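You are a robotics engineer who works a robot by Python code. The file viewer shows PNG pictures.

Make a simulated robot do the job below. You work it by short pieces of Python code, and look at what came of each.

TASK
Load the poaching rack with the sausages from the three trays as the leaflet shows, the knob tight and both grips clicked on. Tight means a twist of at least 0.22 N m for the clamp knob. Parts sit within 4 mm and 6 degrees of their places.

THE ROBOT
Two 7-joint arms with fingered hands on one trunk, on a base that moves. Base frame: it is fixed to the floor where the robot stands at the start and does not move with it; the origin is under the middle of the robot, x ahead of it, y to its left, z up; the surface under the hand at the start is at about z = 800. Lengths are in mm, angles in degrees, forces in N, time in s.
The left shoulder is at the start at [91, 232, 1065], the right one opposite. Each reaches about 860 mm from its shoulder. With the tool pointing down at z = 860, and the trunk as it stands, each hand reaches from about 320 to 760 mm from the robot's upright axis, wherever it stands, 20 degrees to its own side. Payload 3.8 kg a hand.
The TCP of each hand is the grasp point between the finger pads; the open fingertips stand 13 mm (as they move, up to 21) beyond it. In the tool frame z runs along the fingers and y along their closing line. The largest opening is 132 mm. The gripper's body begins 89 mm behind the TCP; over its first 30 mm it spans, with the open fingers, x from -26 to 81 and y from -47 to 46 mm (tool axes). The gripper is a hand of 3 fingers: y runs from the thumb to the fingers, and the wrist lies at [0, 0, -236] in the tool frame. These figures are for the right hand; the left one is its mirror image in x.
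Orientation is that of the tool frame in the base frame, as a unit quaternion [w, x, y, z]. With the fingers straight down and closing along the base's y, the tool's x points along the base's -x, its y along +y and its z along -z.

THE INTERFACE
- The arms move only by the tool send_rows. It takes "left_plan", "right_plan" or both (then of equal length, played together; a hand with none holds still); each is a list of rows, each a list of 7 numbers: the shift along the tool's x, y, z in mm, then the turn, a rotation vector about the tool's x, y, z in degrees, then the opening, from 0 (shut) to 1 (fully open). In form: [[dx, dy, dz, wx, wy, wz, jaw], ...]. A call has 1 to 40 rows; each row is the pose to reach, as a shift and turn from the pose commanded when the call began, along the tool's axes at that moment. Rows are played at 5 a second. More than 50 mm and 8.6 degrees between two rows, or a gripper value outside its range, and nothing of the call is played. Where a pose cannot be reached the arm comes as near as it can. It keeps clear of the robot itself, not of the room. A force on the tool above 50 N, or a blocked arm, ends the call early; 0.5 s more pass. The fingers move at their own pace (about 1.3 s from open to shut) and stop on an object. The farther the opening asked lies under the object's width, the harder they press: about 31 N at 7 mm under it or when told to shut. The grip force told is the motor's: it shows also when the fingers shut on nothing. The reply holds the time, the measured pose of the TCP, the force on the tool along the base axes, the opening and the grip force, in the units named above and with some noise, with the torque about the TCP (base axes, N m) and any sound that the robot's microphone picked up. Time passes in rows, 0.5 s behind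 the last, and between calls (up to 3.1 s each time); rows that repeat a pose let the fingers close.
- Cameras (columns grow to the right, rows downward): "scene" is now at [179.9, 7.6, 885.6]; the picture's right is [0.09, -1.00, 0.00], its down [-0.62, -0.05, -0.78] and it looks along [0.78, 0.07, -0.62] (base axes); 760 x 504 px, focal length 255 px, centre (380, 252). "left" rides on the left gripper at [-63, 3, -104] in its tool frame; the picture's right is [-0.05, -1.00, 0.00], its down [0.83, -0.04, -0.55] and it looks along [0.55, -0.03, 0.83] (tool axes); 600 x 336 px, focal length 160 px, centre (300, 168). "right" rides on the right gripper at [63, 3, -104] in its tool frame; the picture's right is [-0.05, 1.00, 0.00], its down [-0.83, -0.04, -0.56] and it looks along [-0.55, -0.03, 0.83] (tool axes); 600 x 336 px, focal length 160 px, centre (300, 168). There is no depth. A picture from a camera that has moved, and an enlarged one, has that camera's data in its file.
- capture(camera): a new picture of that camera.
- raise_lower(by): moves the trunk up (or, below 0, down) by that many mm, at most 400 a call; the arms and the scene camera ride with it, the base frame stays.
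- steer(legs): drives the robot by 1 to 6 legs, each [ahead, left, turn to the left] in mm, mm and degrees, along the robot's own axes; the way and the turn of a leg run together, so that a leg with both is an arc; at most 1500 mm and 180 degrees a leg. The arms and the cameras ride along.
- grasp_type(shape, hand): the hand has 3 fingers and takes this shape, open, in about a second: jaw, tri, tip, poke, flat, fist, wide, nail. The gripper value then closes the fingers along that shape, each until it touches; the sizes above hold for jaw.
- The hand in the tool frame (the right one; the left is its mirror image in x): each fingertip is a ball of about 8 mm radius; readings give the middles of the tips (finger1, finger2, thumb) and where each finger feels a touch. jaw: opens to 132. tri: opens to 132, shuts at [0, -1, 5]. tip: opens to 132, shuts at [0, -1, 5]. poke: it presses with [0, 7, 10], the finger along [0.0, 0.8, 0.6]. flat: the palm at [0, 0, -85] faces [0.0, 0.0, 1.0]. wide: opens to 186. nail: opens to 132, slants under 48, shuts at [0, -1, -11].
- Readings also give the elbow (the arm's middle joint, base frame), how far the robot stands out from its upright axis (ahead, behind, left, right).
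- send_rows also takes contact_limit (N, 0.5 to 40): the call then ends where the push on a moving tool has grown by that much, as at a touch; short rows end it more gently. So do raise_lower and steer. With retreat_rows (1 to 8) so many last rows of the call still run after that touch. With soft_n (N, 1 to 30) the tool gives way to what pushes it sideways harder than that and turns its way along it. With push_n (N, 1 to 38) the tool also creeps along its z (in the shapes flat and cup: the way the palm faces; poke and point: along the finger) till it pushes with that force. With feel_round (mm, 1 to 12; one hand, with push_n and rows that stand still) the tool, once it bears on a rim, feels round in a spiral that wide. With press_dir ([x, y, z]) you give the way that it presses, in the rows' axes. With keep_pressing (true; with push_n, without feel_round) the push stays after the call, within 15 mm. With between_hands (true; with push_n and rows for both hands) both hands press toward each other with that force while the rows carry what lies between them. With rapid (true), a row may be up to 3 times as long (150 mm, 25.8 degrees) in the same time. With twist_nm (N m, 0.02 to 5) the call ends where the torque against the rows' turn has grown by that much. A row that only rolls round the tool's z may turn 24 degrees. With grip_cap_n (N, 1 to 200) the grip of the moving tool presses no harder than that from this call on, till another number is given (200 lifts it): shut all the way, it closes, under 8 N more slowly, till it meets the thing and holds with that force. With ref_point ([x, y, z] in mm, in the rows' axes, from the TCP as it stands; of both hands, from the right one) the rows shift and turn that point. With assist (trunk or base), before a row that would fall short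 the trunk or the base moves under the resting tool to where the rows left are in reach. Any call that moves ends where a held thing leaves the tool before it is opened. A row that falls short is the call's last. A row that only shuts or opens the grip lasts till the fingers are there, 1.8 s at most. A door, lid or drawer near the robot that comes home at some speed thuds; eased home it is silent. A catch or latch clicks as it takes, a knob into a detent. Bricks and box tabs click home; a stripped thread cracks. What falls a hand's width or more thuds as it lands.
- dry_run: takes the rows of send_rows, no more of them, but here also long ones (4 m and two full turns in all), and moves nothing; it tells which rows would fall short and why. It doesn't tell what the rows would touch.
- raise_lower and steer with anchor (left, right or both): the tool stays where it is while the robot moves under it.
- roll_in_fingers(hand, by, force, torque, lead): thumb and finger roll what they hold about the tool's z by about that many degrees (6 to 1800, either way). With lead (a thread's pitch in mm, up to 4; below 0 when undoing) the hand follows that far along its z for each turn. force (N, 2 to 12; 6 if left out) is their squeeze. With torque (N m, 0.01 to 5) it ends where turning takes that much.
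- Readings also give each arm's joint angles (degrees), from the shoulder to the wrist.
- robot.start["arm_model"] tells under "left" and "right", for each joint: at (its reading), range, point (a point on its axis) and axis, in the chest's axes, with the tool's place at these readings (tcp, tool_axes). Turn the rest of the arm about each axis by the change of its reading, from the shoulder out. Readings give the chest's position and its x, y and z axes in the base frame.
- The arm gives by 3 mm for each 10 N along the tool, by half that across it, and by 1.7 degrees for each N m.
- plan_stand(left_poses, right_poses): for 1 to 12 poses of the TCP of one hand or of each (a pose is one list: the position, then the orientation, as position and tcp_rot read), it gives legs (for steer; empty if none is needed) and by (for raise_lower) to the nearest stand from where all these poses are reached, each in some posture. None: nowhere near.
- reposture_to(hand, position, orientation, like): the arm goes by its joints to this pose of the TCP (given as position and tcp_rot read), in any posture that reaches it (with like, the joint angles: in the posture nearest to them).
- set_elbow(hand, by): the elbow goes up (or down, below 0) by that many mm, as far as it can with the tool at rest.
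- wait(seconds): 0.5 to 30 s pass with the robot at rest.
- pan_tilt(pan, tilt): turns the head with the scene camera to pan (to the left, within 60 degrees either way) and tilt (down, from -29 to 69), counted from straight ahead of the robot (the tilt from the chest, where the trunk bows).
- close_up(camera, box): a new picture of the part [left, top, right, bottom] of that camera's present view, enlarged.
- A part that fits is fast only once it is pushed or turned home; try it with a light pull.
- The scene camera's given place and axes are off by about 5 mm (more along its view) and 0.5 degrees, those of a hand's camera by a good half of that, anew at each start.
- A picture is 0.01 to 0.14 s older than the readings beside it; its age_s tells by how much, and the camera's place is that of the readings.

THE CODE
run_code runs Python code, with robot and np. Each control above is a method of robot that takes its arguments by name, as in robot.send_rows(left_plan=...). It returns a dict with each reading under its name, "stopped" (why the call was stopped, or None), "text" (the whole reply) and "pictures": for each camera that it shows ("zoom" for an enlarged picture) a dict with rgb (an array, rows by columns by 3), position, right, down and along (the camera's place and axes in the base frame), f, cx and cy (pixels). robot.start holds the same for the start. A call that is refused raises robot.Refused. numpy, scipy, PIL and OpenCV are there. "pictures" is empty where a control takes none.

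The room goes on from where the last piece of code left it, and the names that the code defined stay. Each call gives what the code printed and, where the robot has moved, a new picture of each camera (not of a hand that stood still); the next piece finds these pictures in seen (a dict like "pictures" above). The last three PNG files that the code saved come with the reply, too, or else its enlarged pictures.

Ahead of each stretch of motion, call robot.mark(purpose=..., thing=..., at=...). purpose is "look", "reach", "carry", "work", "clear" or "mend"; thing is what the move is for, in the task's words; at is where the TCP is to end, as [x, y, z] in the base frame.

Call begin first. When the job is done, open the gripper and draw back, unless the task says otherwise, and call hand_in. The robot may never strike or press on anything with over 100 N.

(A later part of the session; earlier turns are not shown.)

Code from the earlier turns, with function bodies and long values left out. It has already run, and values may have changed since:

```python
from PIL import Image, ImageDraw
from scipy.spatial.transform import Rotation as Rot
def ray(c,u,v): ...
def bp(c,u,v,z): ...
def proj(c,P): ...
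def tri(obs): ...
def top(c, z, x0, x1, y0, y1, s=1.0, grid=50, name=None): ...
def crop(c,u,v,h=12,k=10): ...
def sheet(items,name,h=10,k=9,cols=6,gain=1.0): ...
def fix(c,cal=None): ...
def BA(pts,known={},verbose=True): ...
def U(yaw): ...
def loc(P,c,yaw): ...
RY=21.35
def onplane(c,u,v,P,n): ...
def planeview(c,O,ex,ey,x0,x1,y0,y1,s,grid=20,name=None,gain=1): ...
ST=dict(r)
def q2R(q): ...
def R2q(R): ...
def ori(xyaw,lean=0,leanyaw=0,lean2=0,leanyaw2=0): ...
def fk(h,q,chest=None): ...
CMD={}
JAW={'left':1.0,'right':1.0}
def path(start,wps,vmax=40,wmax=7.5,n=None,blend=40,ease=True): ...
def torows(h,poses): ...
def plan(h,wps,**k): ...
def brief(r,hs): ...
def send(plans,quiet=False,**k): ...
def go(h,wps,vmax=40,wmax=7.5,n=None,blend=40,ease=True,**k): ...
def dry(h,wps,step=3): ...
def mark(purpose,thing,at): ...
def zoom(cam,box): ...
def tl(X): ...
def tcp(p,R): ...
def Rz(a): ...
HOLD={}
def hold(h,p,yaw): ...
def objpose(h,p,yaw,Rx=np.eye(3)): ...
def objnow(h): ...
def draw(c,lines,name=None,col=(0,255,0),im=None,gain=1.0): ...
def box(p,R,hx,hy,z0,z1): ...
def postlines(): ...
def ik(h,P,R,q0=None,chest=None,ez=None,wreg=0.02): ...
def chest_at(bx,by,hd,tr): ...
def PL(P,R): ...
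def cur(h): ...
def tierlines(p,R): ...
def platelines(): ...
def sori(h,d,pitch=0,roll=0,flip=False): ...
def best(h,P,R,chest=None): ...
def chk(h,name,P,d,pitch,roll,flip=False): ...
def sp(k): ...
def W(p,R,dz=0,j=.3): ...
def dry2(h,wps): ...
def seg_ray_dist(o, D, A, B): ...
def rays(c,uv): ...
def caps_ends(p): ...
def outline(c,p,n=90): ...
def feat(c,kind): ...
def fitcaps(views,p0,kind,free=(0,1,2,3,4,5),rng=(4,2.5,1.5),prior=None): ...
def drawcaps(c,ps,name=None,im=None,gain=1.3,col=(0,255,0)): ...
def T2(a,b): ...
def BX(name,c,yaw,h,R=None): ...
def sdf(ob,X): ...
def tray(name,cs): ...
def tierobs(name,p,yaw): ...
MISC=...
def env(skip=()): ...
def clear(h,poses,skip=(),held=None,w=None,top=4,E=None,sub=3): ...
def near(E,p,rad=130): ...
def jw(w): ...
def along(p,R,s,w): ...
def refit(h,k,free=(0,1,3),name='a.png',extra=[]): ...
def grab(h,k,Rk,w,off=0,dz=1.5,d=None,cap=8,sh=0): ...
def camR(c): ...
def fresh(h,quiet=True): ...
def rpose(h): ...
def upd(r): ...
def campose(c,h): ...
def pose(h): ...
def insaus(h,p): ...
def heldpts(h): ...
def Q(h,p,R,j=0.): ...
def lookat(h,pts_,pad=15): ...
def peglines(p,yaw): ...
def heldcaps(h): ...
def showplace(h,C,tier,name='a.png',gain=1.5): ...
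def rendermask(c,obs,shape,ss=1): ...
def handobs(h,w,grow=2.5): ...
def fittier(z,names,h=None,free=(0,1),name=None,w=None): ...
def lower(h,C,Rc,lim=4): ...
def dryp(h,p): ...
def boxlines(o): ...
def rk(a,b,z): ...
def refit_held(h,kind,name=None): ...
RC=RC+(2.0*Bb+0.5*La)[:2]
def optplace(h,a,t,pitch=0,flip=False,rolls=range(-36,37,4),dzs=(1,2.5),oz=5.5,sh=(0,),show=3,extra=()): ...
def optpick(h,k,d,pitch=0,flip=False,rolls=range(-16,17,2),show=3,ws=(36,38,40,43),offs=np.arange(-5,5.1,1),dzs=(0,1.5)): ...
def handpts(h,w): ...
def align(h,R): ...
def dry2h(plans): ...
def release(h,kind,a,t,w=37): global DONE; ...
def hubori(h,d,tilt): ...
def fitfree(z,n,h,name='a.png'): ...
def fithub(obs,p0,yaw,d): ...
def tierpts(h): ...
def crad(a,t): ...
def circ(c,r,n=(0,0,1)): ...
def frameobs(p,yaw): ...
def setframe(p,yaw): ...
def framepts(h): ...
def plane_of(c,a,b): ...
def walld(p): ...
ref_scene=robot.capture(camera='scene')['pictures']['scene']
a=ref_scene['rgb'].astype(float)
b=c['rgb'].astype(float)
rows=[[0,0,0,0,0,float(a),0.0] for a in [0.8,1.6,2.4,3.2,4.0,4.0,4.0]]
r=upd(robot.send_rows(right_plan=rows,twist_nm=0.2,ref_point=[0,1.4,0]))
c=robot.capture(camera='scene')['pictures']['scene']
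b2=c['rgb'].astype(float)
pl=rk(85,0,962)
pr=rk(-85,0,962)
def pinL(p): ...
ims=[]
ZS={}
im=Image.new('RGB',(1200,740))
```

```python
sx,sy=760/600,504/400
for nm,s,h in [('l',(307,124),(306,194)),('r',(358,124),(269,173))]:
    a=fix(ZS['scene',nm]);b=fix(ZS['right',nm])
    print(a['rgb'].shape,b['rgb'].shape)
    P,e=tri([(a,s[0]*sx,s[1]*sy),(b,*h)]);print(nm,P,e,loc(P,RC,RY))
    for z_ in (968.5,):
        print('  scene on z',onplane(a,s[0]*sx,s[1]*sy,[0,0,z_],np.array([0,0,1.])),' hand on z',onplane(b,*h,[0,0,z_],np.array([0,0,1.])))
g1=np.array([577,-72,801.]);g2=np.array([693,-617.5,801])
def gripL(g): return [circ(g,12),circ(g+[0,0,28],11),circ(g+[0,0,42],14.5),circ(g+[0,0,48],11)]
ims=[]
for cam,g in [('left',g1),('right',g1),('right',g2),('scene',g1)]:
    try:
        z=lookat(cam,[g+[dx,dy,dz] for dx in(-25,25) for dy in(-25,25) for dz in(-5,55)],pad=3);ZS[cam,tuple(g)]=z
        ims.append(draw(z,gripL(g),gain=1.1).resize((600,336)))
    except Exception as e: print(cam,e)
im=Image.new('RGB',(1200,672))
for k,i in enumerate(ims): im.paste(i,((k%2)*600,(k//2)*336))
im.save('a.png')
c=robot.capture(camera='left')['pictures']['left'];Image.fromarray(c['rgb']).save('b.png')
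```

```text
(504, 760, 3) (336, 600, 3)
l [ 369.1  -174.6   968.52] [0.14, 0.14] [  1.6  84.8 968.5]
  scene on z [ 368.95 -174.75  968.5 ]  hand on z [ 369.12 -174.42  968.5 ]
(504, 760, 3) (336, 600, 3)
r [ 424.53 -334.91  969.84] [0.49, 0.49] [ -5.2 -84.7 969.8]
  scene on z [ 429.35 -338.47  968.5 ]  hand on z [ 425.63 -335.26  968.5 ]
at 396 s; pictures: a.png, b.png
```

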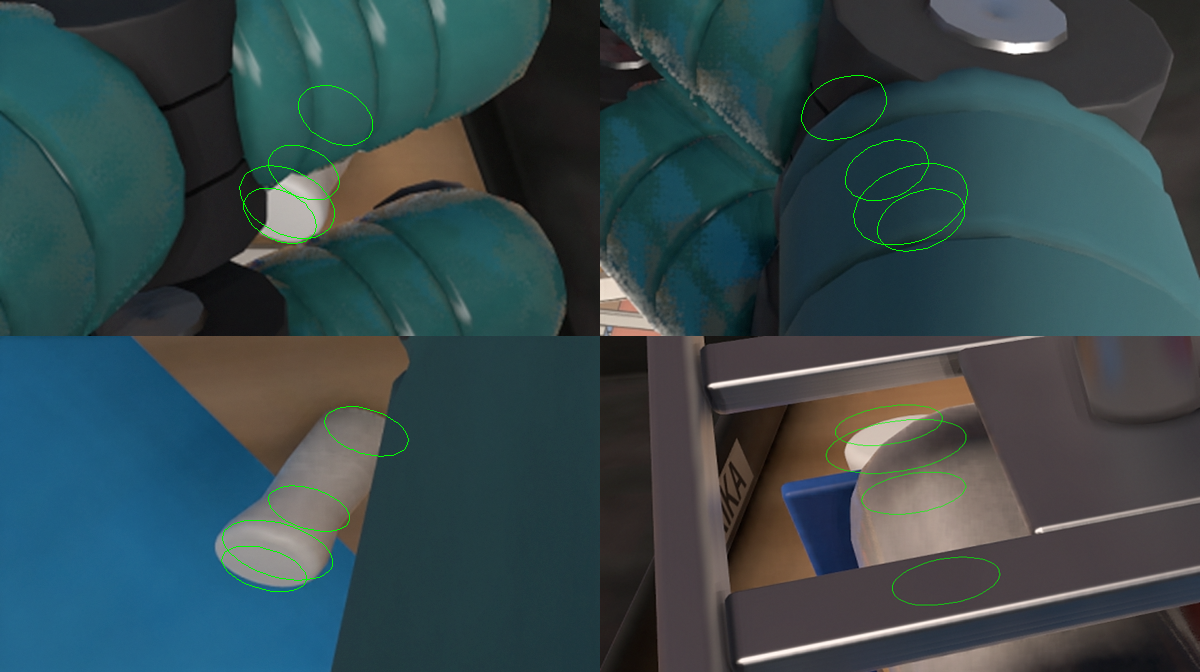

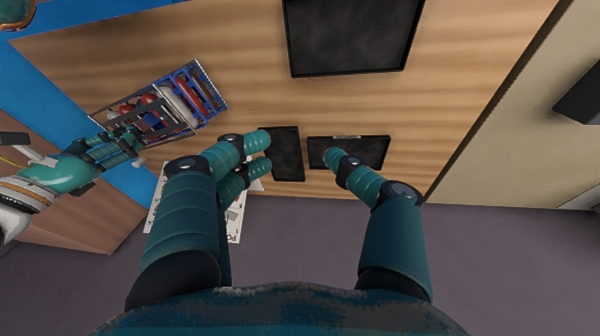

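```python
PINL=np.array([369.1,-174.6]);PINR=np.array([424.8,-335.0])
MISC['knob']=('cap','knob',np.array([*RC,985.]),np.array([*RC,990.]),20)
P0,R0=pose('right');print(P0,np.degrees(np.arctan2(R0[1,0],R0[0,0])))
for nm,p,z in [('g2',g2[:2],831),('g1',g1[:2],831),('pinR',PINR,986),('pinR hi',PINR,1030),('pinL',PINL,986)]:
    for yw in [80,110,140,170,200,230,260,290]:
        R=ori(yw);P=np.array([*p,z])
        q,e,ea,el=ik('right',P,R,[75,70,-45,120,100,-100,207-yw])
        cl=clear('right',[(P,R,0.4)],skip=('g1','g2'),top=2)
        print(nm,yw,round(e,1),q.round(0),el.round(0),'wall',round(float(walld(el)),0),cl)
```

```text
[ 397.63 -256.03  998.25] -179.97164722619831
g2 80 0.0 [ 36.  93. -50.  69. 104. -67.  27.] [ 420. -669. 1179.] wall 85.0 [(14.5, 'table', 'nail', 831), (50.9, 'wall', 'cam2', 831)]
g2 110 0.0 [ 36.  93. -50.  69. 104. -67.  -3.] [ 420. -669. 1179.] wall 85.0 [(14.5, 'table', 'nail', 831), (49.9, 'wall', 'cam2', 831)]
g2 140 0.0 [ 36.  93. -50.  69. 104. -67. -33.] [ 420. -669. 1179.] wall 85.0 [(14.5, 'table', 'nail', 831), (54.1, 'wall', 'th2.0', 831)]
g2 170 0.0 [ 36.  93. -50.  69. 104. -67. -63.] [ 420. -669. 1179.] wall 85.0 [(14.5, 'table', 'nail', 831), (39.6, 'wall', 'th2.0', 831)]
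g2 200 0.0 [ 36.  93. -50.  69. 104. -67. -93.] [ 420. -669. 1179.] wall 85.0 [(14.5, 'table', 'nail', 831), (38.4, 'wall', 'th2.0', 831)]
g2 230 0.0 [  36.   93.  -50.   69.  104.  -67. -123.] [ 420. -669. 1179.] wall 85.0 [(14.5, 'table', 'nail', 831), (36.6, 'wall', 'cam', 831)]
g2 260 0.0 [  36.   93.  -50.   69.  104.  -67. -153.] [ 420. -669. 1179.] wall 85.0 [(14.5, 'table', 'nail', 831), (18.2, 'wall', 'cam', 831)]
g2 290 6.8 [  21.   90.  -27.   76.   90.  -71. -172.] [ 405. -684. 1157.] wall 73.0 [(14.5, 'table', 'nail', 831), (16.6, 'wall', 'cam', 831)]
g1 80 0.0 [ 79.  38. -66.  71.  77. -85.  90.] [ 498. -359. 1099.] wall 383.0 [(14.5, 'table', 'nail', 831), (19.2, 'leaflet', 'f21.0', 831)]
g1 110 0.0 [ 79.  38. -66.  71.  77. -85.  60.] [ 498. -359. 1099.] wall 383.0 [(14.5, 'table', 'nail', 831), (26.1, 'Rtwall', 'f10.0', 831)]
g1 140 0.0 [ 79.  38. -66.  71.  77. -85.  30.] [ 498. -359. 1099.] wall 383.0 [(12.6, 'Rtwall', 'f10.25', 831), (14.5, 'table', 'nail', 831)]
g1 170 0.0 [ 79.  38. -66.  71.  77. -85.   0.] [ 498. -359. 1099.] wall 383.0 [(7.5, 'Rtwall', 'nail', 831), (14.5, 'table', 'nail', 831)]
g1 200 0.0 [ 79.  38. -66.  70.  77. -85. -30.] [ 498. -359. 1099.] wall 383.0 [(7.6, 'Rtwall', 'nail', 831), (14.5, 'table', 'nail', 831)]
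g1 230 0.0 [ 79.  38. -66.  71.  77. -85. -60.] [ 498. -359. 1099.] wall 383.0 [(10.9, 'Rtwall', 'f20.25', 831), (14.5, 'table', 'nail', 831)]
g1 260 0.0 [ 79.  38. -66.  71.  77. -85. -90.] [ 498. -359. 1099.] wall 383.0 [(14.5, 'table', 'nail', 831), (23.0, 'Rtwall', 'f20.25', 831)]
g1 290 0.0 [  79.   38.  -66.   71.   77.  -85. -120.] [ 498. -359. 1099.] wall 383.0 [(14.5, 'table', 'nail', 831), (37.3, 'Rtwall', 'th0.25', 831)]
pinR 80 0.0 [ 64.  92. -41. 142. 101. -89. 110.] [ 447. -633. 1221.] wall 117.0 [(15.4, 'Frail', 'nail', 986), (15.9, 'Fend', 'nail', 986)]
pinR 110 0.0 [ 64.  92. -41. 142. 101. -89.  80.] [ 447. -633. 1221.] wall 117.0 [(15.4, 'Frail', 'nail', 986), (16.7, 'Fside', 'nail', 986)]
pinR 140 0.0 [ 64.  92. -41. 142. 101. -89.  50.] [ 447. -633. 1220.] wall 117.0 [(15.4, 'Frail', 'nail', 986), (19.1, 'Fpad', 'f20.0', 986)]
pinR 170 0.0 [ 64.  92. -41. 142. 101. -89.  20.] [ 447. -633. 1220.] wall 117.0 [(12.4, 'knob', 'f11.0', 986), (14.8, 'Fend', 'nail', 986)]
pinR 200 0.0 [ 64.  92. -41. 142. 101. -89. -10.] [ 447. -633. 1220.] wall 117.0 [(11.9, 'knob', 'f21.0', 986), (14.5, 'Fend', 'nail', 986)]
pinR 230 0.0 [ 64.  92. -41. 142. 101. -89. -40.] [ 447. -633. 1220.] wall 117.0 [(14.2, 'knob', 'f21.0', 986), (14.6, 'Fend', 'nail', 986)]
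pinR 260 0.0 [ 64.  92. -41. 142. 101. -89. -70.] [ 447. -633. 1220.] wall 117.0 [(14.9, 'Frail', 'nail', 986), (16.8, 'Fpad', 'nail', 986)]
pinR 290 0.0 [  64.   92.  -41.  142.  101.  -89. -100.] [ 447. -633. 1220.] wall 117.0 [(14.9, 'Frail', 'nail', 986), (17.1, 'Fside', 'nail', 986)]
pinR hi 80 0.0 [ 68.  93. -37. 140. 109. -94. 109.] [ 446. -632. 1235.] wall 119.0 [(53.8, 'Fpin', 'f10.0', 1030), (54.9, 'knob', 'th0.0', 1030)]
pinR hi 110 0.0 [ 68.  93. -37. 140. 109. -94.  79.] [ 446. -632. 1235.] wall 119.0 [(53.6, 'Fpin', 'f20.0', 1030), (58.9, 'knob', 'f10.0', 1030)]
pinR hi 140 0.0 [ 68.  93. -37. 140. 109. -94.  49.] [ 446. -632. 1235.] wall 119.0 [(42.4, 'knob', 'f10.0', 1030), (53.9, 'Fpin', 'f20.0', 1030)]
pinR hi 170 0.0 [ 68.  93. -37. 140. 109. -94.  19.] [ 446. -632. 1235.] wall 119.0 [(29.8, 'knob', 'nail', 1030), (46.0, 'stud', 'nail', 1030)]
pinR hi 200 0.0 [ 68.  93. -37. 140. 109. -94. -11.] [ 446. -632. 1235.] wall 119.0 [(30.8, 'knob', 'nail', 1030), (46.8, 'stud', 'nail', 1030)]
pinR hi 230 0.0 [ 68.  93. -37. 140. 109. -94. -41.] [ 446. -632. 1235.] wall 119.0 [(30.8, 'knob', 'nail', 1030), (46.4, 'stud', 'nail', 1030)]
pinR hi 260 0.0 [ 68.  93. -37. 140. 109. -94. -71.] [ 446. -632. 1235.] wall 119.0 [(44.3, 'knob', 'f20.0', 1030), (52.7, 'Fpin', 'nail', 1030)]
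pinR hi 290 0.0 [  68.   93.  -37.  140.  109.  -94. -101.] [ 446. -632. 1235.] wall 119.0 [(53.3, 'Fpin', 'nail', 1030), (58.9, 'Frail', 'nail', 1030)]
pinL 80 0.0 [  82.   52.  -53.  130.   94. -103.  136.] [ 516. -426. 1156.] wall 313.0 [(14.9, 'Frail', 'nail', 986), (18.0, 'Fpad', 'nail', 986)]
pinL 110 0.0 [  82.   52.  -53.  130.   94. -103.  106.] [ 516. -426. 1156.] wall 313.0 [(15.3, 'Frail', 'nail', 986), (18.7, 'Fside', 'nail', 986)]
pinL 140 0.0 [  82.   52.  -53.  130.   94. -103.   76.] [ 516. -426. 1156.] wall 313.0 [(14.9, 'Frail', 'nail', 986), (16.4, 'Fend', 'nail', 986)]
pinL 170 0.0 [  82.   52.  -53.  130.   94. -103.   46.] [ 516. -426. 1156.] wall 313.0 [(15.0, 'Fend', 'nail', 986), (15.1, 'Frail', 'nail', 986)]
pinL 200 0.0 [  82.   52.  -53.  130.   94. -103.   16.] [ 516. -426. 1156.] wall 313.0 [(15.0, 'Fend', 'nail', 986), (15.9, 'knob', 'th1.25', 986)]
pinL 230 0.0 [  82.   52.  -53.  130.   94. -103.  -14.] [ 516. -426. 1156.] wall 313.0 [(14.9, 'Frail', 'nail', 986), (15.0, 'Fend', 'nail', 986)]
pinL 260 0.0 [  82.   52.  -53.  130.   94. -103.  -44.] [ 516. -426. 1156.] wall 313.0 [(15.0, 'Frail', 'nail', 986), (16.0, 'Fend', 'nail', 986)]
pinL 290 0.0 [  82.   52.  -53.  130.   94. -103.  -74.] [ 516. -426. 1156.] wall 313.0 [(15.7, 'Frail', 'nail', 986), (18.3, 'Fside', 'nail', 986)]
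at 396 s; pictures: none, as the robot has not moved
```

```python
P0,R0=pose('right')
Rg2=ori(140)
hov=np.array([688,-613,905.])
j=jw(48)
mark('clear','clamp knob',P0+[0,0,45])
r=upd(robot.send_rows(right_plan=[[0,0,0,0,0,0,float(j)]]));JAW['right']=j;CMD.pop('right',None);brief(r,['right'])
wps=[(P0+[0,0,50],ori(178),j),(np.array([520,-405,1035.]),ori(162),j),(np.array([660,-585,960.]),ori(144),j),(hov,Rg2,j)]
p=plan('right',wps,vmax=36,blend=30)
print(len(p),clear('right',p,skip=('knob','stud','post'),top=4));print(clear('right',p[3:],top=3))
dryp('right',p)
q=np.array(ST['right_joint angles'])
for P,R,_ in p[::2]:
    q,e,ea,el=ik('right',P,R,q);print(P.round(0),q.round(0),el.round(0),round(walld(el)))
```

```text
t=397.4 stopped=None
 right: pos [396.8, -256.9, 1000.1] F [-0.5, -0.6, 0.0] M [0.02, 0.01, 0.01] w 48.1 gf 0.1 q [75.3, 70.4, -45.0, 138.4, 99.1, -100.1, 27.7]
 right joints allow a turn about the tool's z of: [140.0, -200.0] | left_mean force: [-0.09, -0.45, 0.05] | right_mean force: [-0.02, -0.18, 0.5]
18 [(25.8, 'Fhub', 'f20.0', 1010), (38.7, 'Frail', 'nail', 1010), (41.3, 'Fweb', 'nail', 1010), (46.9, 'tBhub', 'nail', 1010)]
[(26.8, 'knob', 'nail', 1045), (43.8, 'stud', 'nail', 1045), (47.8, 'g2', 'th0.0', 905)]
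dry: every row is in reach
[ 398. -256. 1010.] [  76.   71.  -44.  138.  101. -101.   28.] [ 503. -530. 1184.] 212
[ 410. -271. 1047.] [  79.   75.  -40.  135.  108. -103.   27.] [ 496. -548. 1207.] 196
[ 454. -324. 1042.] [ 71.  90. -38. 133. 108. -98.  15.] [ 456. -619. 1229.] 130
[ 497. -377. 1037.] [ 64. 104. -40. 128. 109. -90.   3.] [ 409. -663. 1262.] 93
[ 539. -430. 1025.] [ 60. 112. -45. 121. 109. -83.  -7.] [ 378. -680. 1285.] 80
[ 579. -481. 1003.] [ 56. 115. -51. 112. 109. -78. -15.] [ 367. -685. 1292.] 77
[ 619. -533.  982.] [ 53. 114. -55. 101. 110. -75. -22.] [ 371. -685. 1286.] 77
[ 658. -582.  957.] [ 51. 110. -58.  87. 111. -74. -29.] [ 386. -681. 1267.] 78
[ 684. -609.  913.] [ 48. 104. -60.  77. 110. -71. -32.] [ 405. -674. 1237.] 82
at 397 s; pictures: scene, right
```

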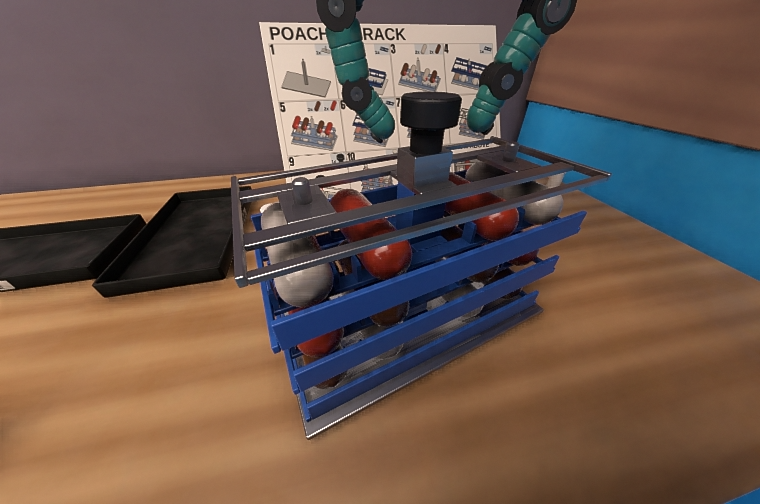

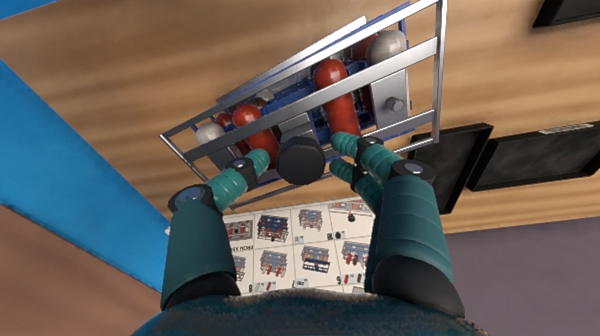

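```python
def wd(el): return float(sdf(MISC['wall'],np.array([el]))[0])
for P,R,_ in p[4::2]+[(np.array([693,-617.5,826]),Rg2,0)]:
    o=[]
    for ez in [1080,1120,1160,1200,1240]:
        q,e,ea,el=ik('right',P,R,[50,90,-45,100,105,-80,-20],ez=ez,wreg=0.002);o.append((int(el[2]),int(wd(el)),round(e,1)))
    print(P.round(0),o)
```

```text
[ 454. -324. 1042.] [(1131, 150, 4.2), (1140, 152, 1.7), (1160, 148, 0.0), (1200, 142, 0.0), (1239, 154, 0.0)]
[ 497. -377. 1037.] [(1128, 107, 4.1), (1138, 109, 1.5), (1160, 104, 0.0), (1200, 105, 0.0), (1240, 125, 0.0)]
[ 539. -430. 1025.] [(1121, 83, 3.4), (1130, 84, 0.9), (1160, 76, 0.0), (1200, 84, 0.0), (1239, 111, 0.0)]
[ 579. -481. 1003.] [(1107, 72, 2.3), (1120, 71, 0.0), (1160, 61, 0.0), (1199, 74, 0.0), (1239, 106, 0.0)]
[ 619. -533.  982.] [(1093, 72, 1.2), (1120, 64, 0.0), (1160, 56, 0.0), (1199, 71, 0.0), (1239, 105, 0.0)]
[ 658. -582.  957.] [(1080, 82, 0.0), (1120, 66, 0.0), (1160, 59, 0.0), (1200, 75, 0.0), (1240, 109, 0.0)]
[ 684. -609.  913.] [(1080, 85, 0.0), (1120, 70, 0.0), (1160, 66, 0.0), (1200, 84, 0.0), (1239, 119, 0.0)]
[ 693. -618.  826.] [(1080, 84, 0.0), (1120, 78, 0.0), (1160, 81, 0.0), (1199, 106, 0.0), (1239, 155, 0.0)]
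at 397 s; pictures: none, as the robot has not moved
```

```python
hov=np.array([690,-612,900.])
wps=[(P0+[0,0,50],ori(178),j),(np.array([545,-385,1030.]),ori(162,12,70),j),(np.array([665,-575,955.]),ori(144,12,80),j),(hov,ori(140,6,90),j)]
p=plan('right',wps,vmax=36,blend=30)
print(len(p),clear('right',p[3:],top=4));dryp('right',p)
for P,R,_ in p[4::2]+[p[-1]]:
    o=[]
    for ez in [1120,1160,1200]:
        q,e,ea,el=ik('right',P,R,[50,90,-45,100,105,-80,-20],ez=ez,wreg=0.002);o.append((int(el[2]),int(wd(el)),round(e,1)))
    print(P.round(0),o,q.round(0))
```

```text
18 [(27.4, 'knob', 'nail', 1043), (42.9, 'g2', 'f20.0', 900), (43.9, 'stud', 'nail', 1043), (55.0, 'Fhub', 'nail', 1043)]
dry: every row is in reach
[ 465. -315. 1040.] [(1157, 169, 3.1), (1165, 172, 0.5), (1200, 169, 0.0)] [  71.   81.  -37.  127.  106. -108.   18.]
[ 516. -360. 1034.] [(1169, 140, 4.1), (1177, 144, 1.5), (1200, 147, 0.0)] [  65.   85.  -35.  119.  102. -111.    9.]
[ 561. -410. 1020.] [(1169, 118, 4.1), (1177, 122, 1.4), (1200, 127, 0.0)] [  57.   89.  -32.  111.   98. -111.    1.]
[ 596. -465.  998.] [(1151, 97, 2.6), (1160, 100, 0.0), (1200, 106, 0.0)] [  44.   93.  -24.  105.   93. -106.   -6.]
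[ 631. -521.  976.] [(1131, 89, 1.0), (1160, 85, 0.0), (1200, 96, 0.0)] [  34.   95.  -20.   96.   90. -101.  -13.]
[ 665. -574.  951.] [(1120, 86, 0.0), (1160, 79, 0.0), (1200, 92, 0.0)] [ 31.  96. -23.  86.  88. -94. -19.]
[ 686. -607.  908.] [(1120, 78, 0.0), (1160, 75, 0.0), (1200, 91, 0.0)] [ 31.  97. -33.  78.  94. -81. -24.]
[ 690. -612.  900.] [(1120, 77, 0.0), (1160, 74, 0.0), (1200, 92, 0.0)] [ 32.  97. -36.  76.  95. -79. -25.]
at 397 s; pictures: scene
```

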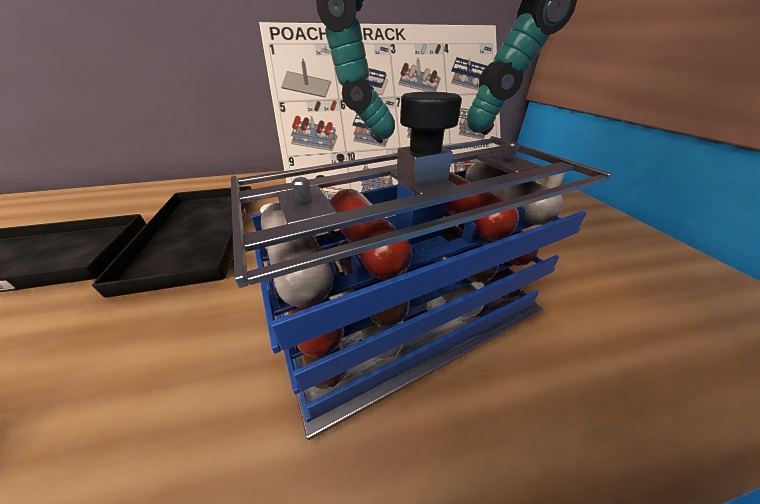

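```python
mark('reach','grip',[693,-617.5,831])
r=send({'right':p})
el=np.array(r['right_elbow']);print(el,walld(el),wd(el))
z=lookat('right',[g2+[dx,dy,dz] for dx in(-22,22) for dy in(-22,22) for dz in(-3,52)],pad=3);zg2=z
draw(z,gripL(g2),'a.png',gain=1.0)
Image.fromarray(z['rgb']).resize((1200,672),Image.BICUBIC).save('b.png')
```

```text
t=401.4 stopped=None
 right: pos [688.1, -614.9, 900.7] F [0.6, -0.6, 0.5] M [0.0, -0.01, -0.01] w 48.2 gf 0.0 q [45.6, 100.6, -54.7, 77.9, 100.2, -74.4, -25.5]
 right joints allow a turn about the tool's z of: [190.0, -140.0]
  err right [-1.8 -2.3  1.4] [-0.5 -0.  -0.1]
[ 411.8 -669.8 1224.6] 85.76936407296503 111.08890049631786
at 401 s; pictures: scene, right, a.png, b.png
```

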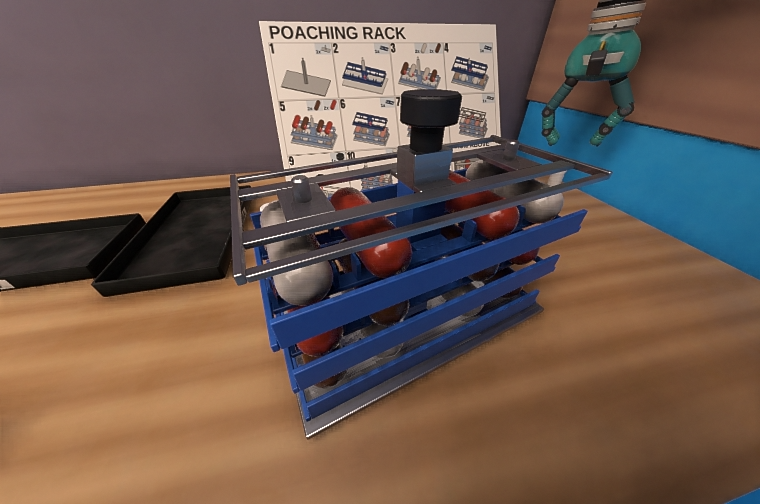

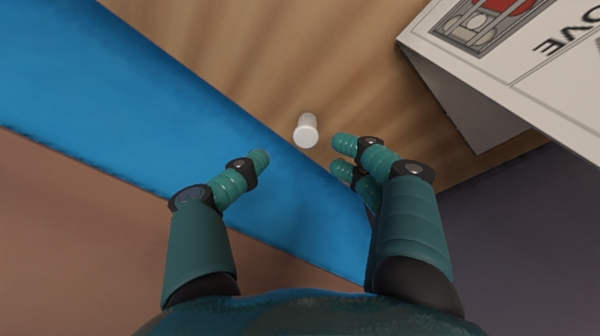

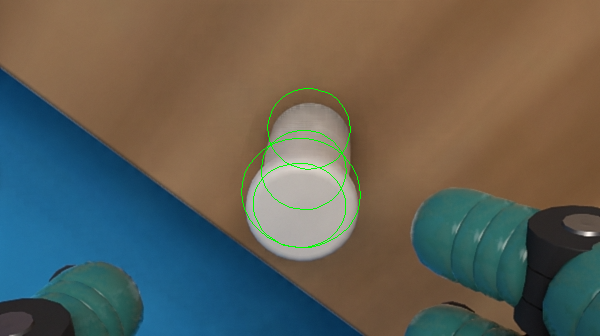

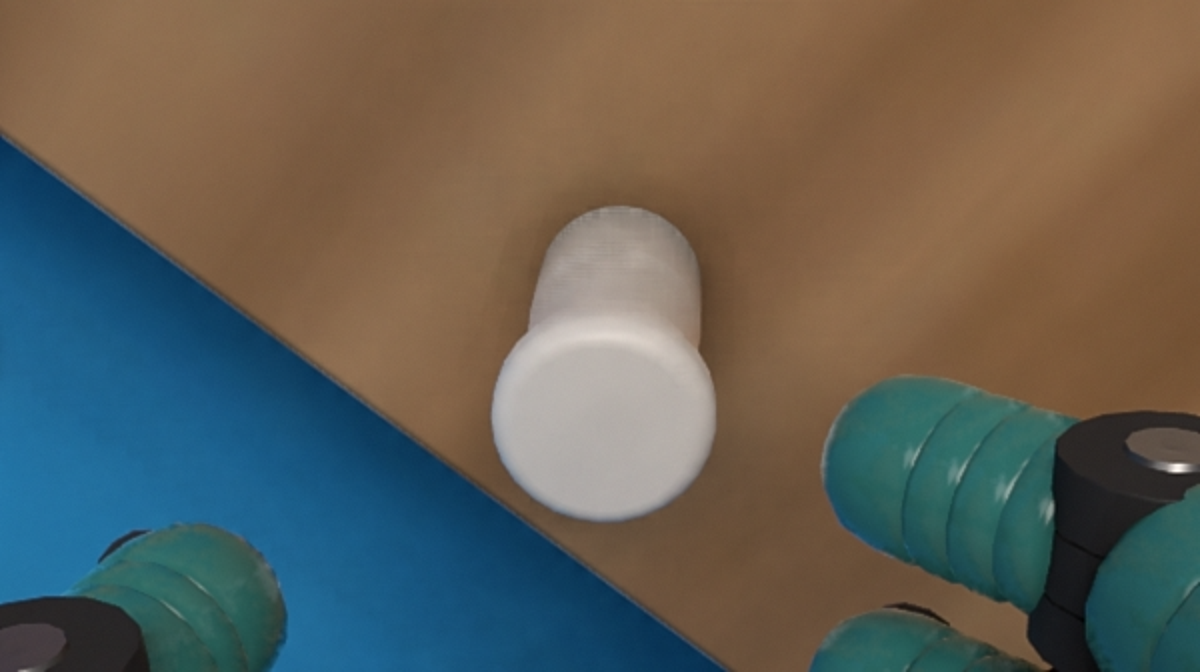

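```python
a=fix(zg2);b=fix(ZS['right',tuple(g2)])
print(tri([(a,302,211),(b,268,226)]))
# silhouette fit: profile as circles
def sil_dist(c,uv,cen,r,z):
    p=onplane(c,uv[0],uv[1],[0,0,z],np.array([0,0,1.]));return np.linalg.norm(p[:2]-cen)-r
foot=[(272,130),(280,115),(292,106),(309,103),(328,107),(342,118),(349,132)]
bulb=[(246,205),(252,232),(272,253),(302,260.5),(332,252),(352,229),(358,204)]
flat=[(258,210),(302,168.5),(347,210)]
from scipy.optimize import least_squares
def f(x):
    cen=x[:2]
    return [sil_dist(a,u,cen,x[2],801) for u in foot]+[sil_dist(a,u,cen,x[3],x[4]) for u in bulb]
s=least_squares(f,[693,-617,11.5,14,843]);print(s.x,np.round(s.fun,2))
G2=np.r_[s.x[:2],801]
def gripL(g): return [circ(g,s.x[2]),circ(g+[0,0,s.x[4]-801],s.x[3]),circ(g+[0,0,48],11)]
i1=draw(zg2,gripL(G2));i2=draw(ZS['right',tuple(g2)],gripL(G2))
im=Image.new('RGB',(1200,336));im.paste(i1,(0,0));im.paste(i2,(600,0));im.save('a.png')
```

```text
(array([ 694.92, -619.47,  845.39]), [0.52, 0.52])
[ 695.65 -619.75   11.72   13.68  844.67] [-0.17  0.03  0.1  -0.15 -0.04  0.08  0.14 -0.03 -0.01  0.24  0.07 -0.17 -0.38  0.27]
at 401 s; pictures: a.png
```

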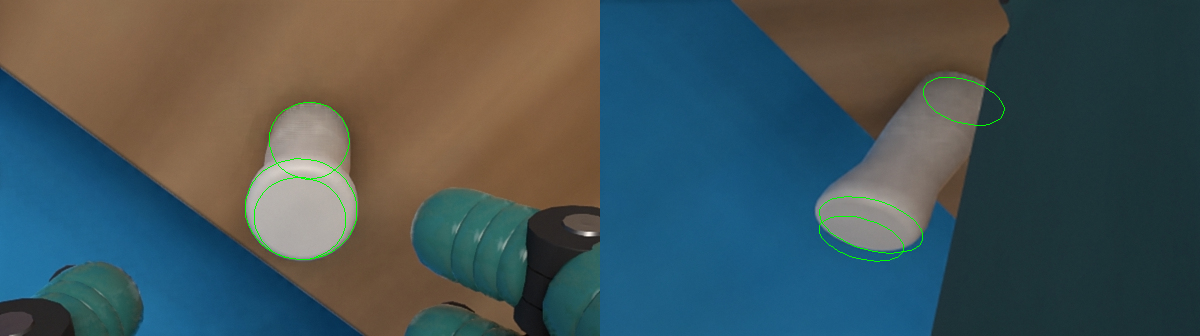

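```python
G2=np.array([695.4,-619.7,801.])
Rg2=ori(140)
Pg=np.array([G2[0],G2[1],826.])-Rg2@np.array([0,2.0,4.7])
mark('reach','grip',Pg)
j2=jw(42)
MISC['g2']=('cap','g2',G2+[0,0,4],G2+[0,0,34],13.7)
p=plan('right',[(Pg+[0,0,38],ori(140,1,90),j),(Pg,Rg2,j2)],vmax=16,blend=15)
print(len(p),clear('right',p,top=3))
r=send({'right':p})
el=np.array(r['right_elbow']);print(el,walld(el),wd(el))
P,R=pose('right');print('grip in tool',R.T@(G2+[0,0,25]-P))
z=lookat('right',[G2+[dx,dy,dz] for dx in(-22,22) for dy in(-22,22) for dz in(-3,52)],pad=3);zg2=z
draw(z,gripL(G2),'a.png',gain=1.0)
```

```text
7 [(7.9, 'g2', 'f20.0', 831), (14.2, 'table', 'nail', 831), (51.2, 'wall', 'th2.0', 842)]
t=403.1 stopped=None
 right: pos [693.4, -620.0, 827.5] F [-0.1, -0.3, -1.1] M [0.01, 0.01, 0.02] w 42.5 gf 0.1 q [39.2, 94.2, -55.3, 69.1, 106.6, -65.3, -34.0]
 right joints allow a turn about the tool's z of: [210.0, -130.0]
  err right [-1.8  0.4 -1.6] [-0.   0.1 -0.1]
[ 422.  -668.2 1182.9] 85.99368287040919 90.72002807327891
grip in tool [-1.66  2.89  3.1 ]
at 403 s; pictures: scene, right, a.png
```

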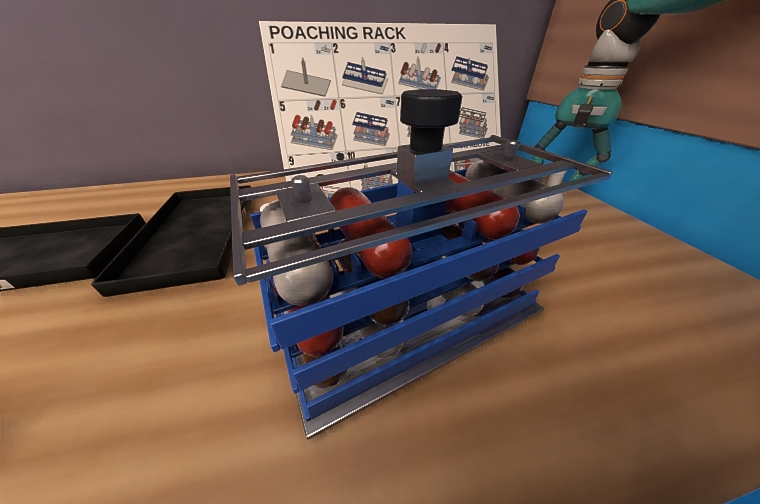

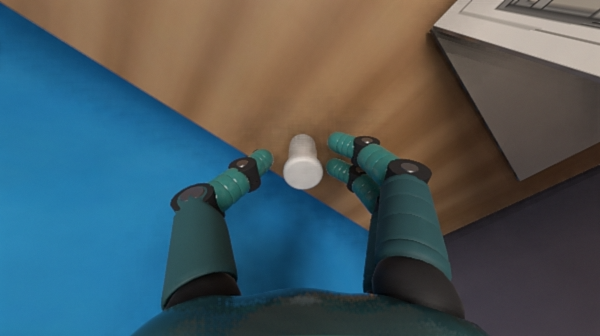

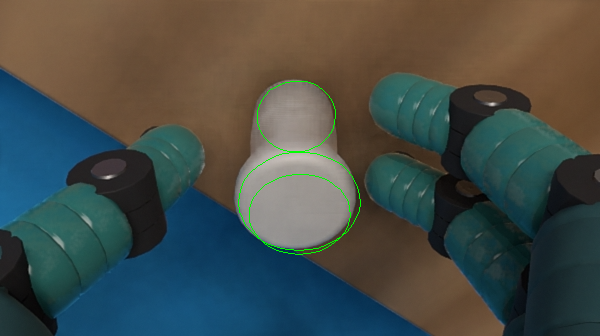

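```python
r=upd(robot.send_rows(right_plan=[[-1.0,0,-0.5,0,0,0,float(jw(32))],[-1.0,0,-0.5,0,0,0,0.0]],grip_cap_n=28));JAW['right']=0.0;CMD.pop('right',None);brief(r,['right']);print(r['right_fingertips'])
P,R=pose('right');print(P,'grip in tool',R.T@(G2+[0,0,25]-P))
z=lookat('right',[G2+[dx,dy,dz] for dx in(-18,18) for dy in(-18,18) for dz in(-3,50)],pad=3);zg2=z
draw(z,gripL(G2),'a.png',gain=1.0)
Image.fromarray(z['rgb']).resize((1200,672),Image.BICUBIC).save('b.png')
```

```text
t=404.8 stopped=None
 right: pos [693.0, -620.3, 830.3] F [0.2, 0.0, 0.0] M [0.03, -0.01, 0.01] w 12.1 gf 18.7 q [39.3, 94.2, -55.2, 69.0, 106.5, -65.5, -34.1]
 right joints allow a turn about the tool's z of: [210.0, -130.0] | right_touch: [[7.4, 8.2, 6.8], [-8.0, 10.4, 6.4], [-0.2, -10.8, 5.1]]
[[11.5, 12.6, 5.6], [-11.8, 13.6, 5.4], [0.5, -17.3, 4.0]]
[ 692.99 -620.81  830.42] grip in tool [-1.12  2.41  4.42]
at 405 s; pictures: scene, right, a.png, b.png
```

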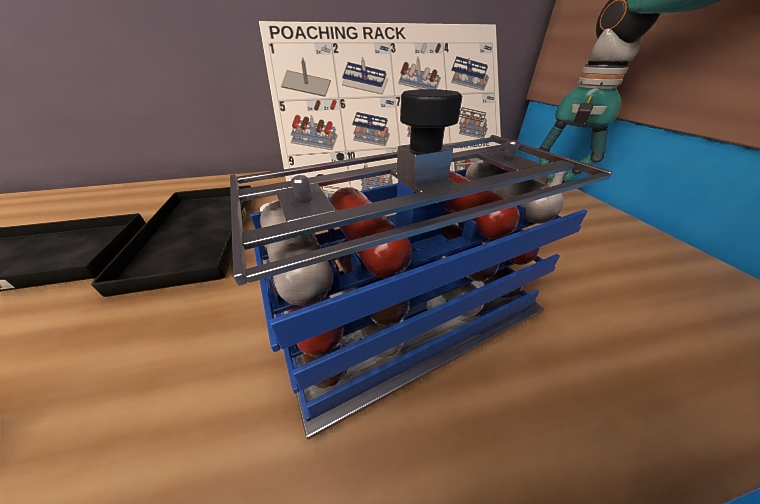

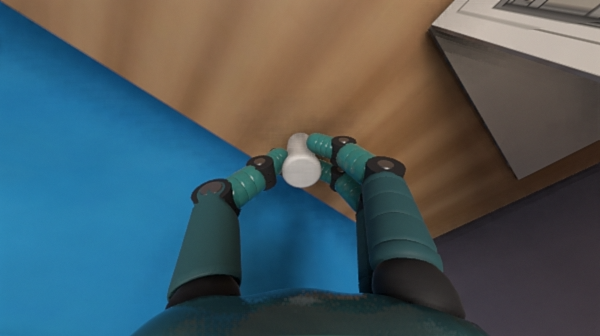

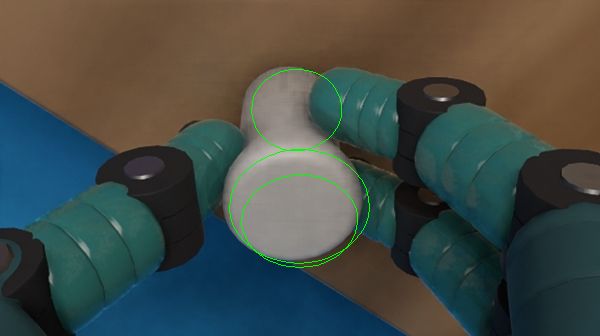

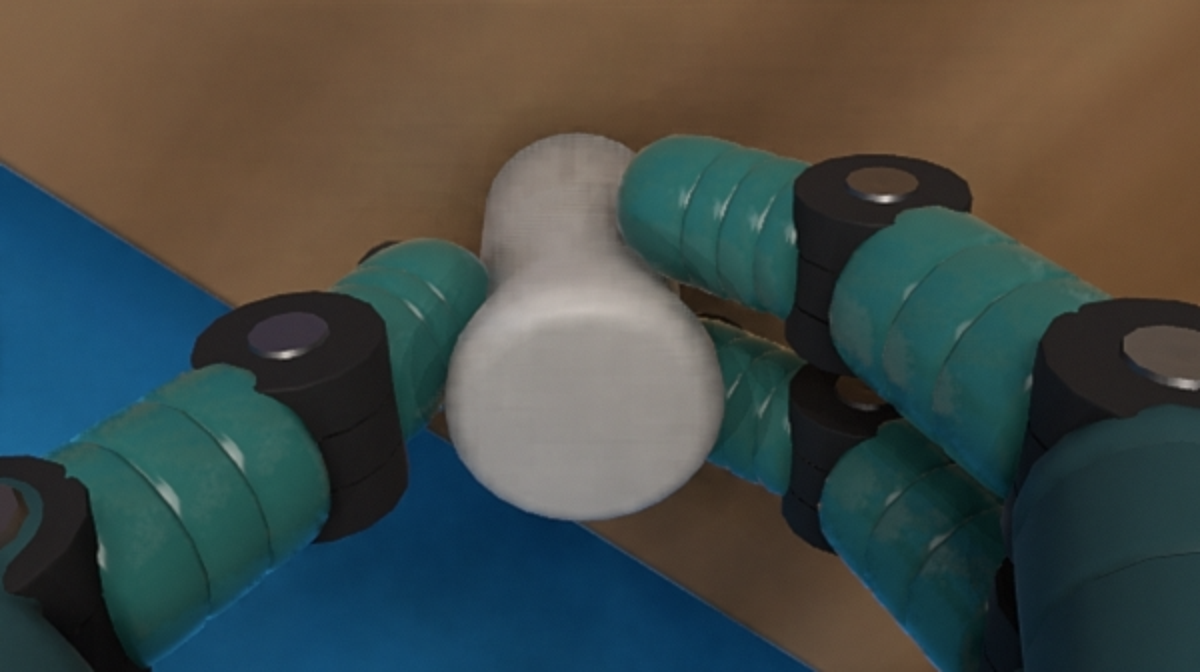

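```python
a=fix(zg2)
foot=[(244.5,103),(250,87),(262,74),(275,68),(289,66),(304,69),(317,76)]
bulb=[(223,196),(228,222),(250,249),(292,260),(330,250),(353,229),(362,198)]
s1=least_squares(lambda x:[sil_dist(a,u,x[:2],11.72,801) for u in foot],G2[:2]);print(s1.x,s1.fun.round(2))
s2=least_squares(lambda x:[sil_dist(a,u,x[:2],x[2],844.3) for u in bulb],[*G2[:2],13.7]);print(s2.x,s2.fun.round(2))
P,R=pose('right')
print('foot',R.T@(np.r_[s1.x,801]-P),'bulb',R.T@(np.r_[s2.x[:2],844.3]-P))
hold('right',np.r_[s1.x,801],0)
HOLD['right']=(HOLD['right'][0],HOLD['right'][1])
def gheld(): 
    o=HOLD['right'][0];return np.array([[o[0],o[1],o[2]-k,12.] for k in (10,20,32)]+[[o[0]+9*np.cos(t),o[1]+9*np.sin(t),o[2]-3,3.] for t in np.arange(8)*np.pi/4])
Rp=ori(90)
Pp=np.r_[PINR,969+36]-Rp@HOLD['right'][0]
wps=[(P+[0,0,45],ori(140,3,90),0.),(np.array([660,-570,950.]),ori(132,12,80),0.),(np.array([530,-410,1038.]),ori(108,11,70),0.),(Pp,Rp,0.)]
p=plan('right',wps,vmax=34,blend=35)
print(len(p),clear('right',p[2:],skip=('g2',),held=gheld(),w=14,top=4));dryp('right',p)
for P_,R_,_ in p[1::2]+[p[-1]]:
    o=[]
    for ez in [1120,1160,1200]:
        q,e,ea,el=ik('right',P_,R_,[50,90,-45,100,105,-80,-20],ez=ez,wreg=0.002);o.append((int(el[2]),int(wd(el)),round(e,1)))
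    print(P_.round(0),o,q.round(0))
```

```text
[ 693.31 -620.72] [-0.14 -0.06  0.09  0.08  0.09 -0.07 -0.15]
[ 693.88 -620.38   13.59] [ 0.07 -0.25  0.19  0.09 -0.1  -0.14  0.13]
foot [-0.18  0.33 29.42] bulb [ -0.4    0.87 -13.88]
17 [(34.0, 'Fpin', 'held', 1034), (47.4, 'Fpad', 'held', 1034), (48.3, 'Fend', 'held', 1036), (48.7, 'Frail', 'held', 1036)]
dry: every row is in reach
[ 693. -620.  863.] [(1120, 74, 0.0), (1160, 74, 0.0), (1199, 95, 0.0)] [ 40.  97. -52.  72. 104. -69. -31.]
[ 674. -592.  917.] [(1120, 77, 0.0), (1160, 73, 0.0), (1200, 89, 0.0)] [ 28.  97. -27.  82.  92. -85. -15.]
[ 646. -553.  959.] [(1120, 85, 0.0), (1160, 78, 0.0), (1200, 91, 0.0)] [ 28.  96. -18.  92.  89. -97.   1.]
[ 608. -506.  985.] [(1139, 83, 1.6), (1160, 82, 0.0), (1200, 92, 0.0)] [  30.   95.  -13.  102.   91. -103.   19.]
[ 570. -459. 1011.] [(1159, 90, 3.3), (1167, 93, 0.6), (1200, 101, 0.0)] [  39.   94.  -16.  110.   96. -109.   37.]
[ 530. -413. 1034.] [(1172, 105, 4.4), (1181, 109, 1.7), (1200, 115, 0.0)] [  50.   91.  -21.  117.  102. -112.   57.]
[ 478. -373. 1036.] [(1154, 117, 2.9), (1163, 120, 0.3), (1200, 120, 0.0)] [  53.   90.  -20.  128.  107. -108.   79.]
[ 433. -341. 1035.] [(1136, 141, 1.3), (1160, 134, 0.0), (1200, 130, 0.0)] [  58.   88.  -22.  137.  109. -103.   98.]
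[ 424. -335. 1034.] [(1133, 147, 1.1), (1160, 138, 0.0), (1200, 133, 0.0)] [  59.   87.  -23.  139.  109. -102.  102.]
at 405 s; pictures: scene
```

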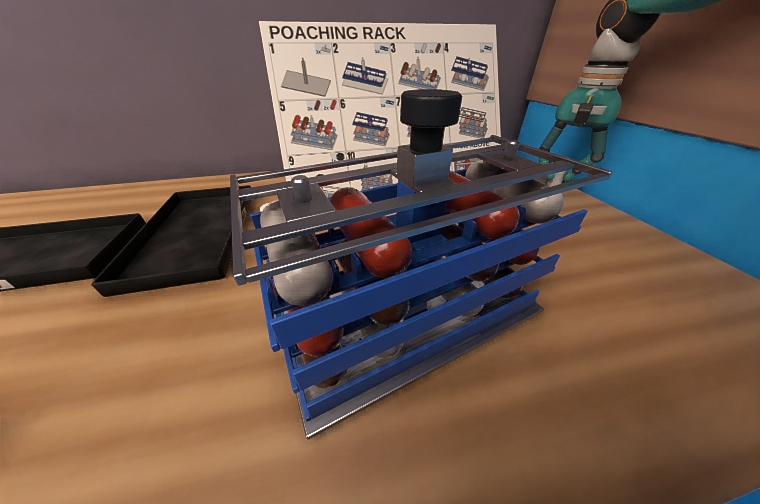

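```python
mark('carry','grip',np.r_[PINR,955.5+29.4])
r=send({'right':p})
MISC.pop('g2',None)
el=np.array(r['right_elbow']);print(el,walld(el),wd(el))
def gripview(pin):
    o,Ro=objnow('right');print('grip bottom',o,'pin',pin)
    L=[circ(o,11.72,Ro[:,2]),circ(o+Ro[:,2]*43.3,13.6,Ro[:,2]),circ([*pin,955.5],5),circ([*pin,968.7],3.8)]
    pts=np.r_[circ([*pin,953],14),circ(o+[0,0,12],14)]
    zs=lookat('scene',pts,pad=4);draw(zs,L,'a.png',gain=1.2)
    zh=lookat('right',np.r_[pts,circ(o+[0,0,45],15)],pad=2);draw(zh,L,gain=1.1).resize((1200,672),Image.BICUBIC).save('b.png')
    return zs,zh
zs,zh=gripview(PINR)
```

```text
t=408.7 stopped=None
 right: pos [424.8, -336.7, 1036.7] F [-0.2, -0.2, -0.1] M [0.0, 0.02, -0.02] w 12.0 gf 20.1 q [72.9, 95.3, -40.4, 139.6, 110.7, -93.0, 98.4]
 right joints allow a turn about the tool's z of: [70.0, -270.0] | right_touch: [[6.4, 10.0, 5.3], [-8.1, 10.2, 6.4], [-0.5, -10.1, 4.3]]
  err right [ 2.  -2.6  2.2] [-0.  -0.2 -0.1]
[ 443.8 -632.6 1246.1] 118.36559055148481 149.97607484729602
grip bottom [ 426.87 -337.59 1007.18] pin [ 424.8 -335. ]
at 409 s; pictures: scene, right, a.png, b.png
```

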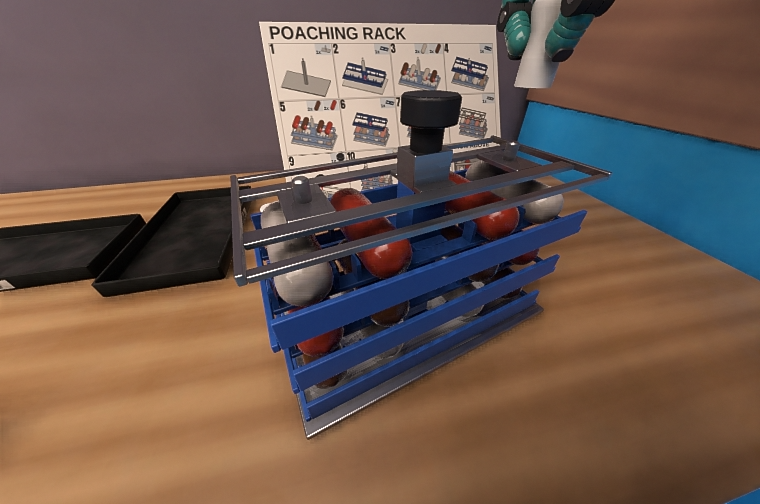

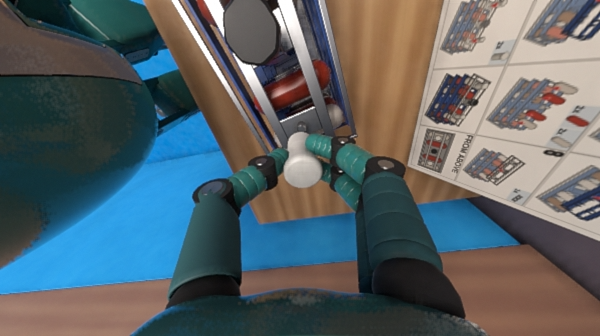

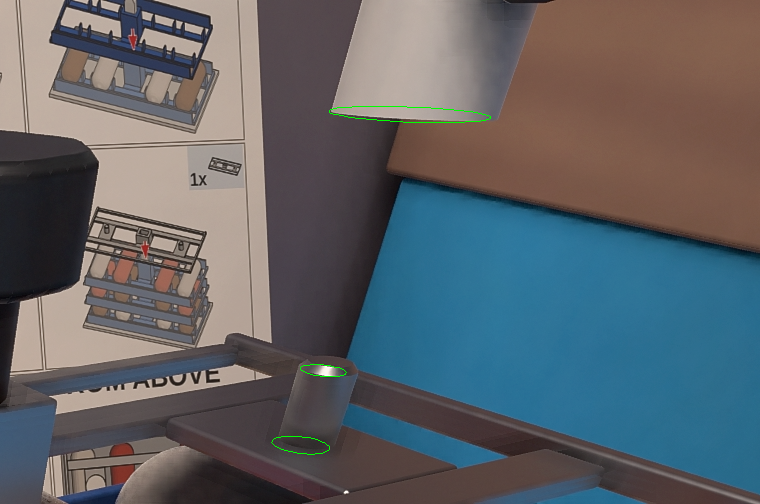

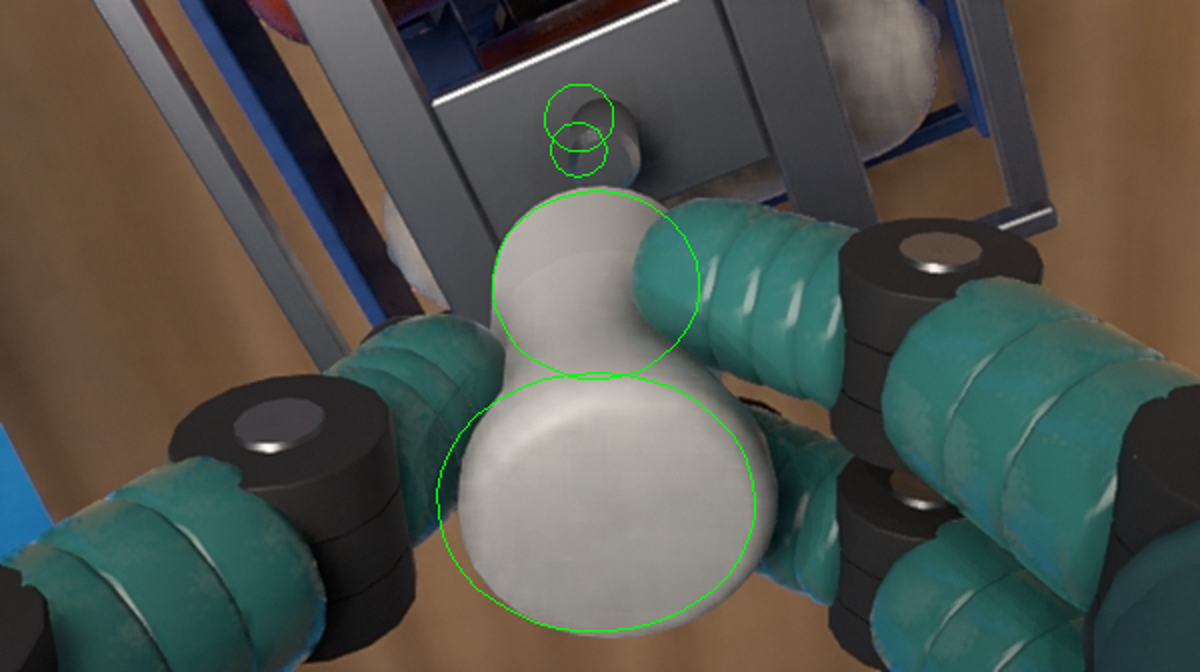

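```python
a=fix(zh)
pb=onplane(a,303,66.5,[0,0,955.5],np.array([0,0,1.]));pt=onplane(a,303,79,[0,0,968.7],np.array([0,0,1.]));print(pb,pt)
PINR=np.array([428.7,-337.2])
P,R=pose('right');o,Ro=objnow('right')
bulb=[(229.5,250),(240,285),(265,309),(308,319),(350,308),(378,283),(388,250)]
s2=least_squares(lambda x:[sil_dist(a,u,x[:2],x[2],o[2]+43.3) for u in bulb],[*o[:2],13.7]);print(s2.x,s2.fun.round(2))
foot=[(245.5,143),(254,117),(272,100),(298,92.5),(320,97),(333,104)]
s1=least_squares(lambda x:[sil_dist(a,u,x[:2],11.72,o[2]) for u in foot],o[:2]);print(s1.x,s1.fun.round(2))
ft=R.T@(np.r_[s1.x,o[2]]-P);bl=R.T@(np.r_[s2.x[:2],o[2]+43.3]-P);print(ft,bl)
ax=(bl-ft)/np.linalg.norm(bl-ft);print(ax)
def Ralign(ax,Rn):
    v=Rn@ax;w=np.cross(v,[0,0,1.]);return Rot.from_rotvec(w).as_matrix()@Rn
Rp=Ralign(ax,ori(90));print(Rp@ax)
HOLD['right']=(ft,Rp.T)
Pp=np.r_[PINR,972.5]-Rp@ft
Pc,Rc=CMD['right'];errv=P-Pc;print(errv)
```

```text
[ 428.45 -337.22  955.5 ] [ 428.36 -336.18  968.7 ]
[ 428.33 -338.26   13.56] [ 0.05 -0.2   0.14  0.12 -0.1  -0.11  0.11]
[ 426.87 -336.84] [ 0.27 -0.14 -0.11  0.06  0.01  0.14]
[ 0.58  0.33 29.42] [ -0.84   1.91 -13.87]
[-0.03  0.04 -1.  ]
[ 0. -0.  1.]
[ 1.99 -2.59  2.18]
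at 409 s; pictures: none, as the robot has not moved
```

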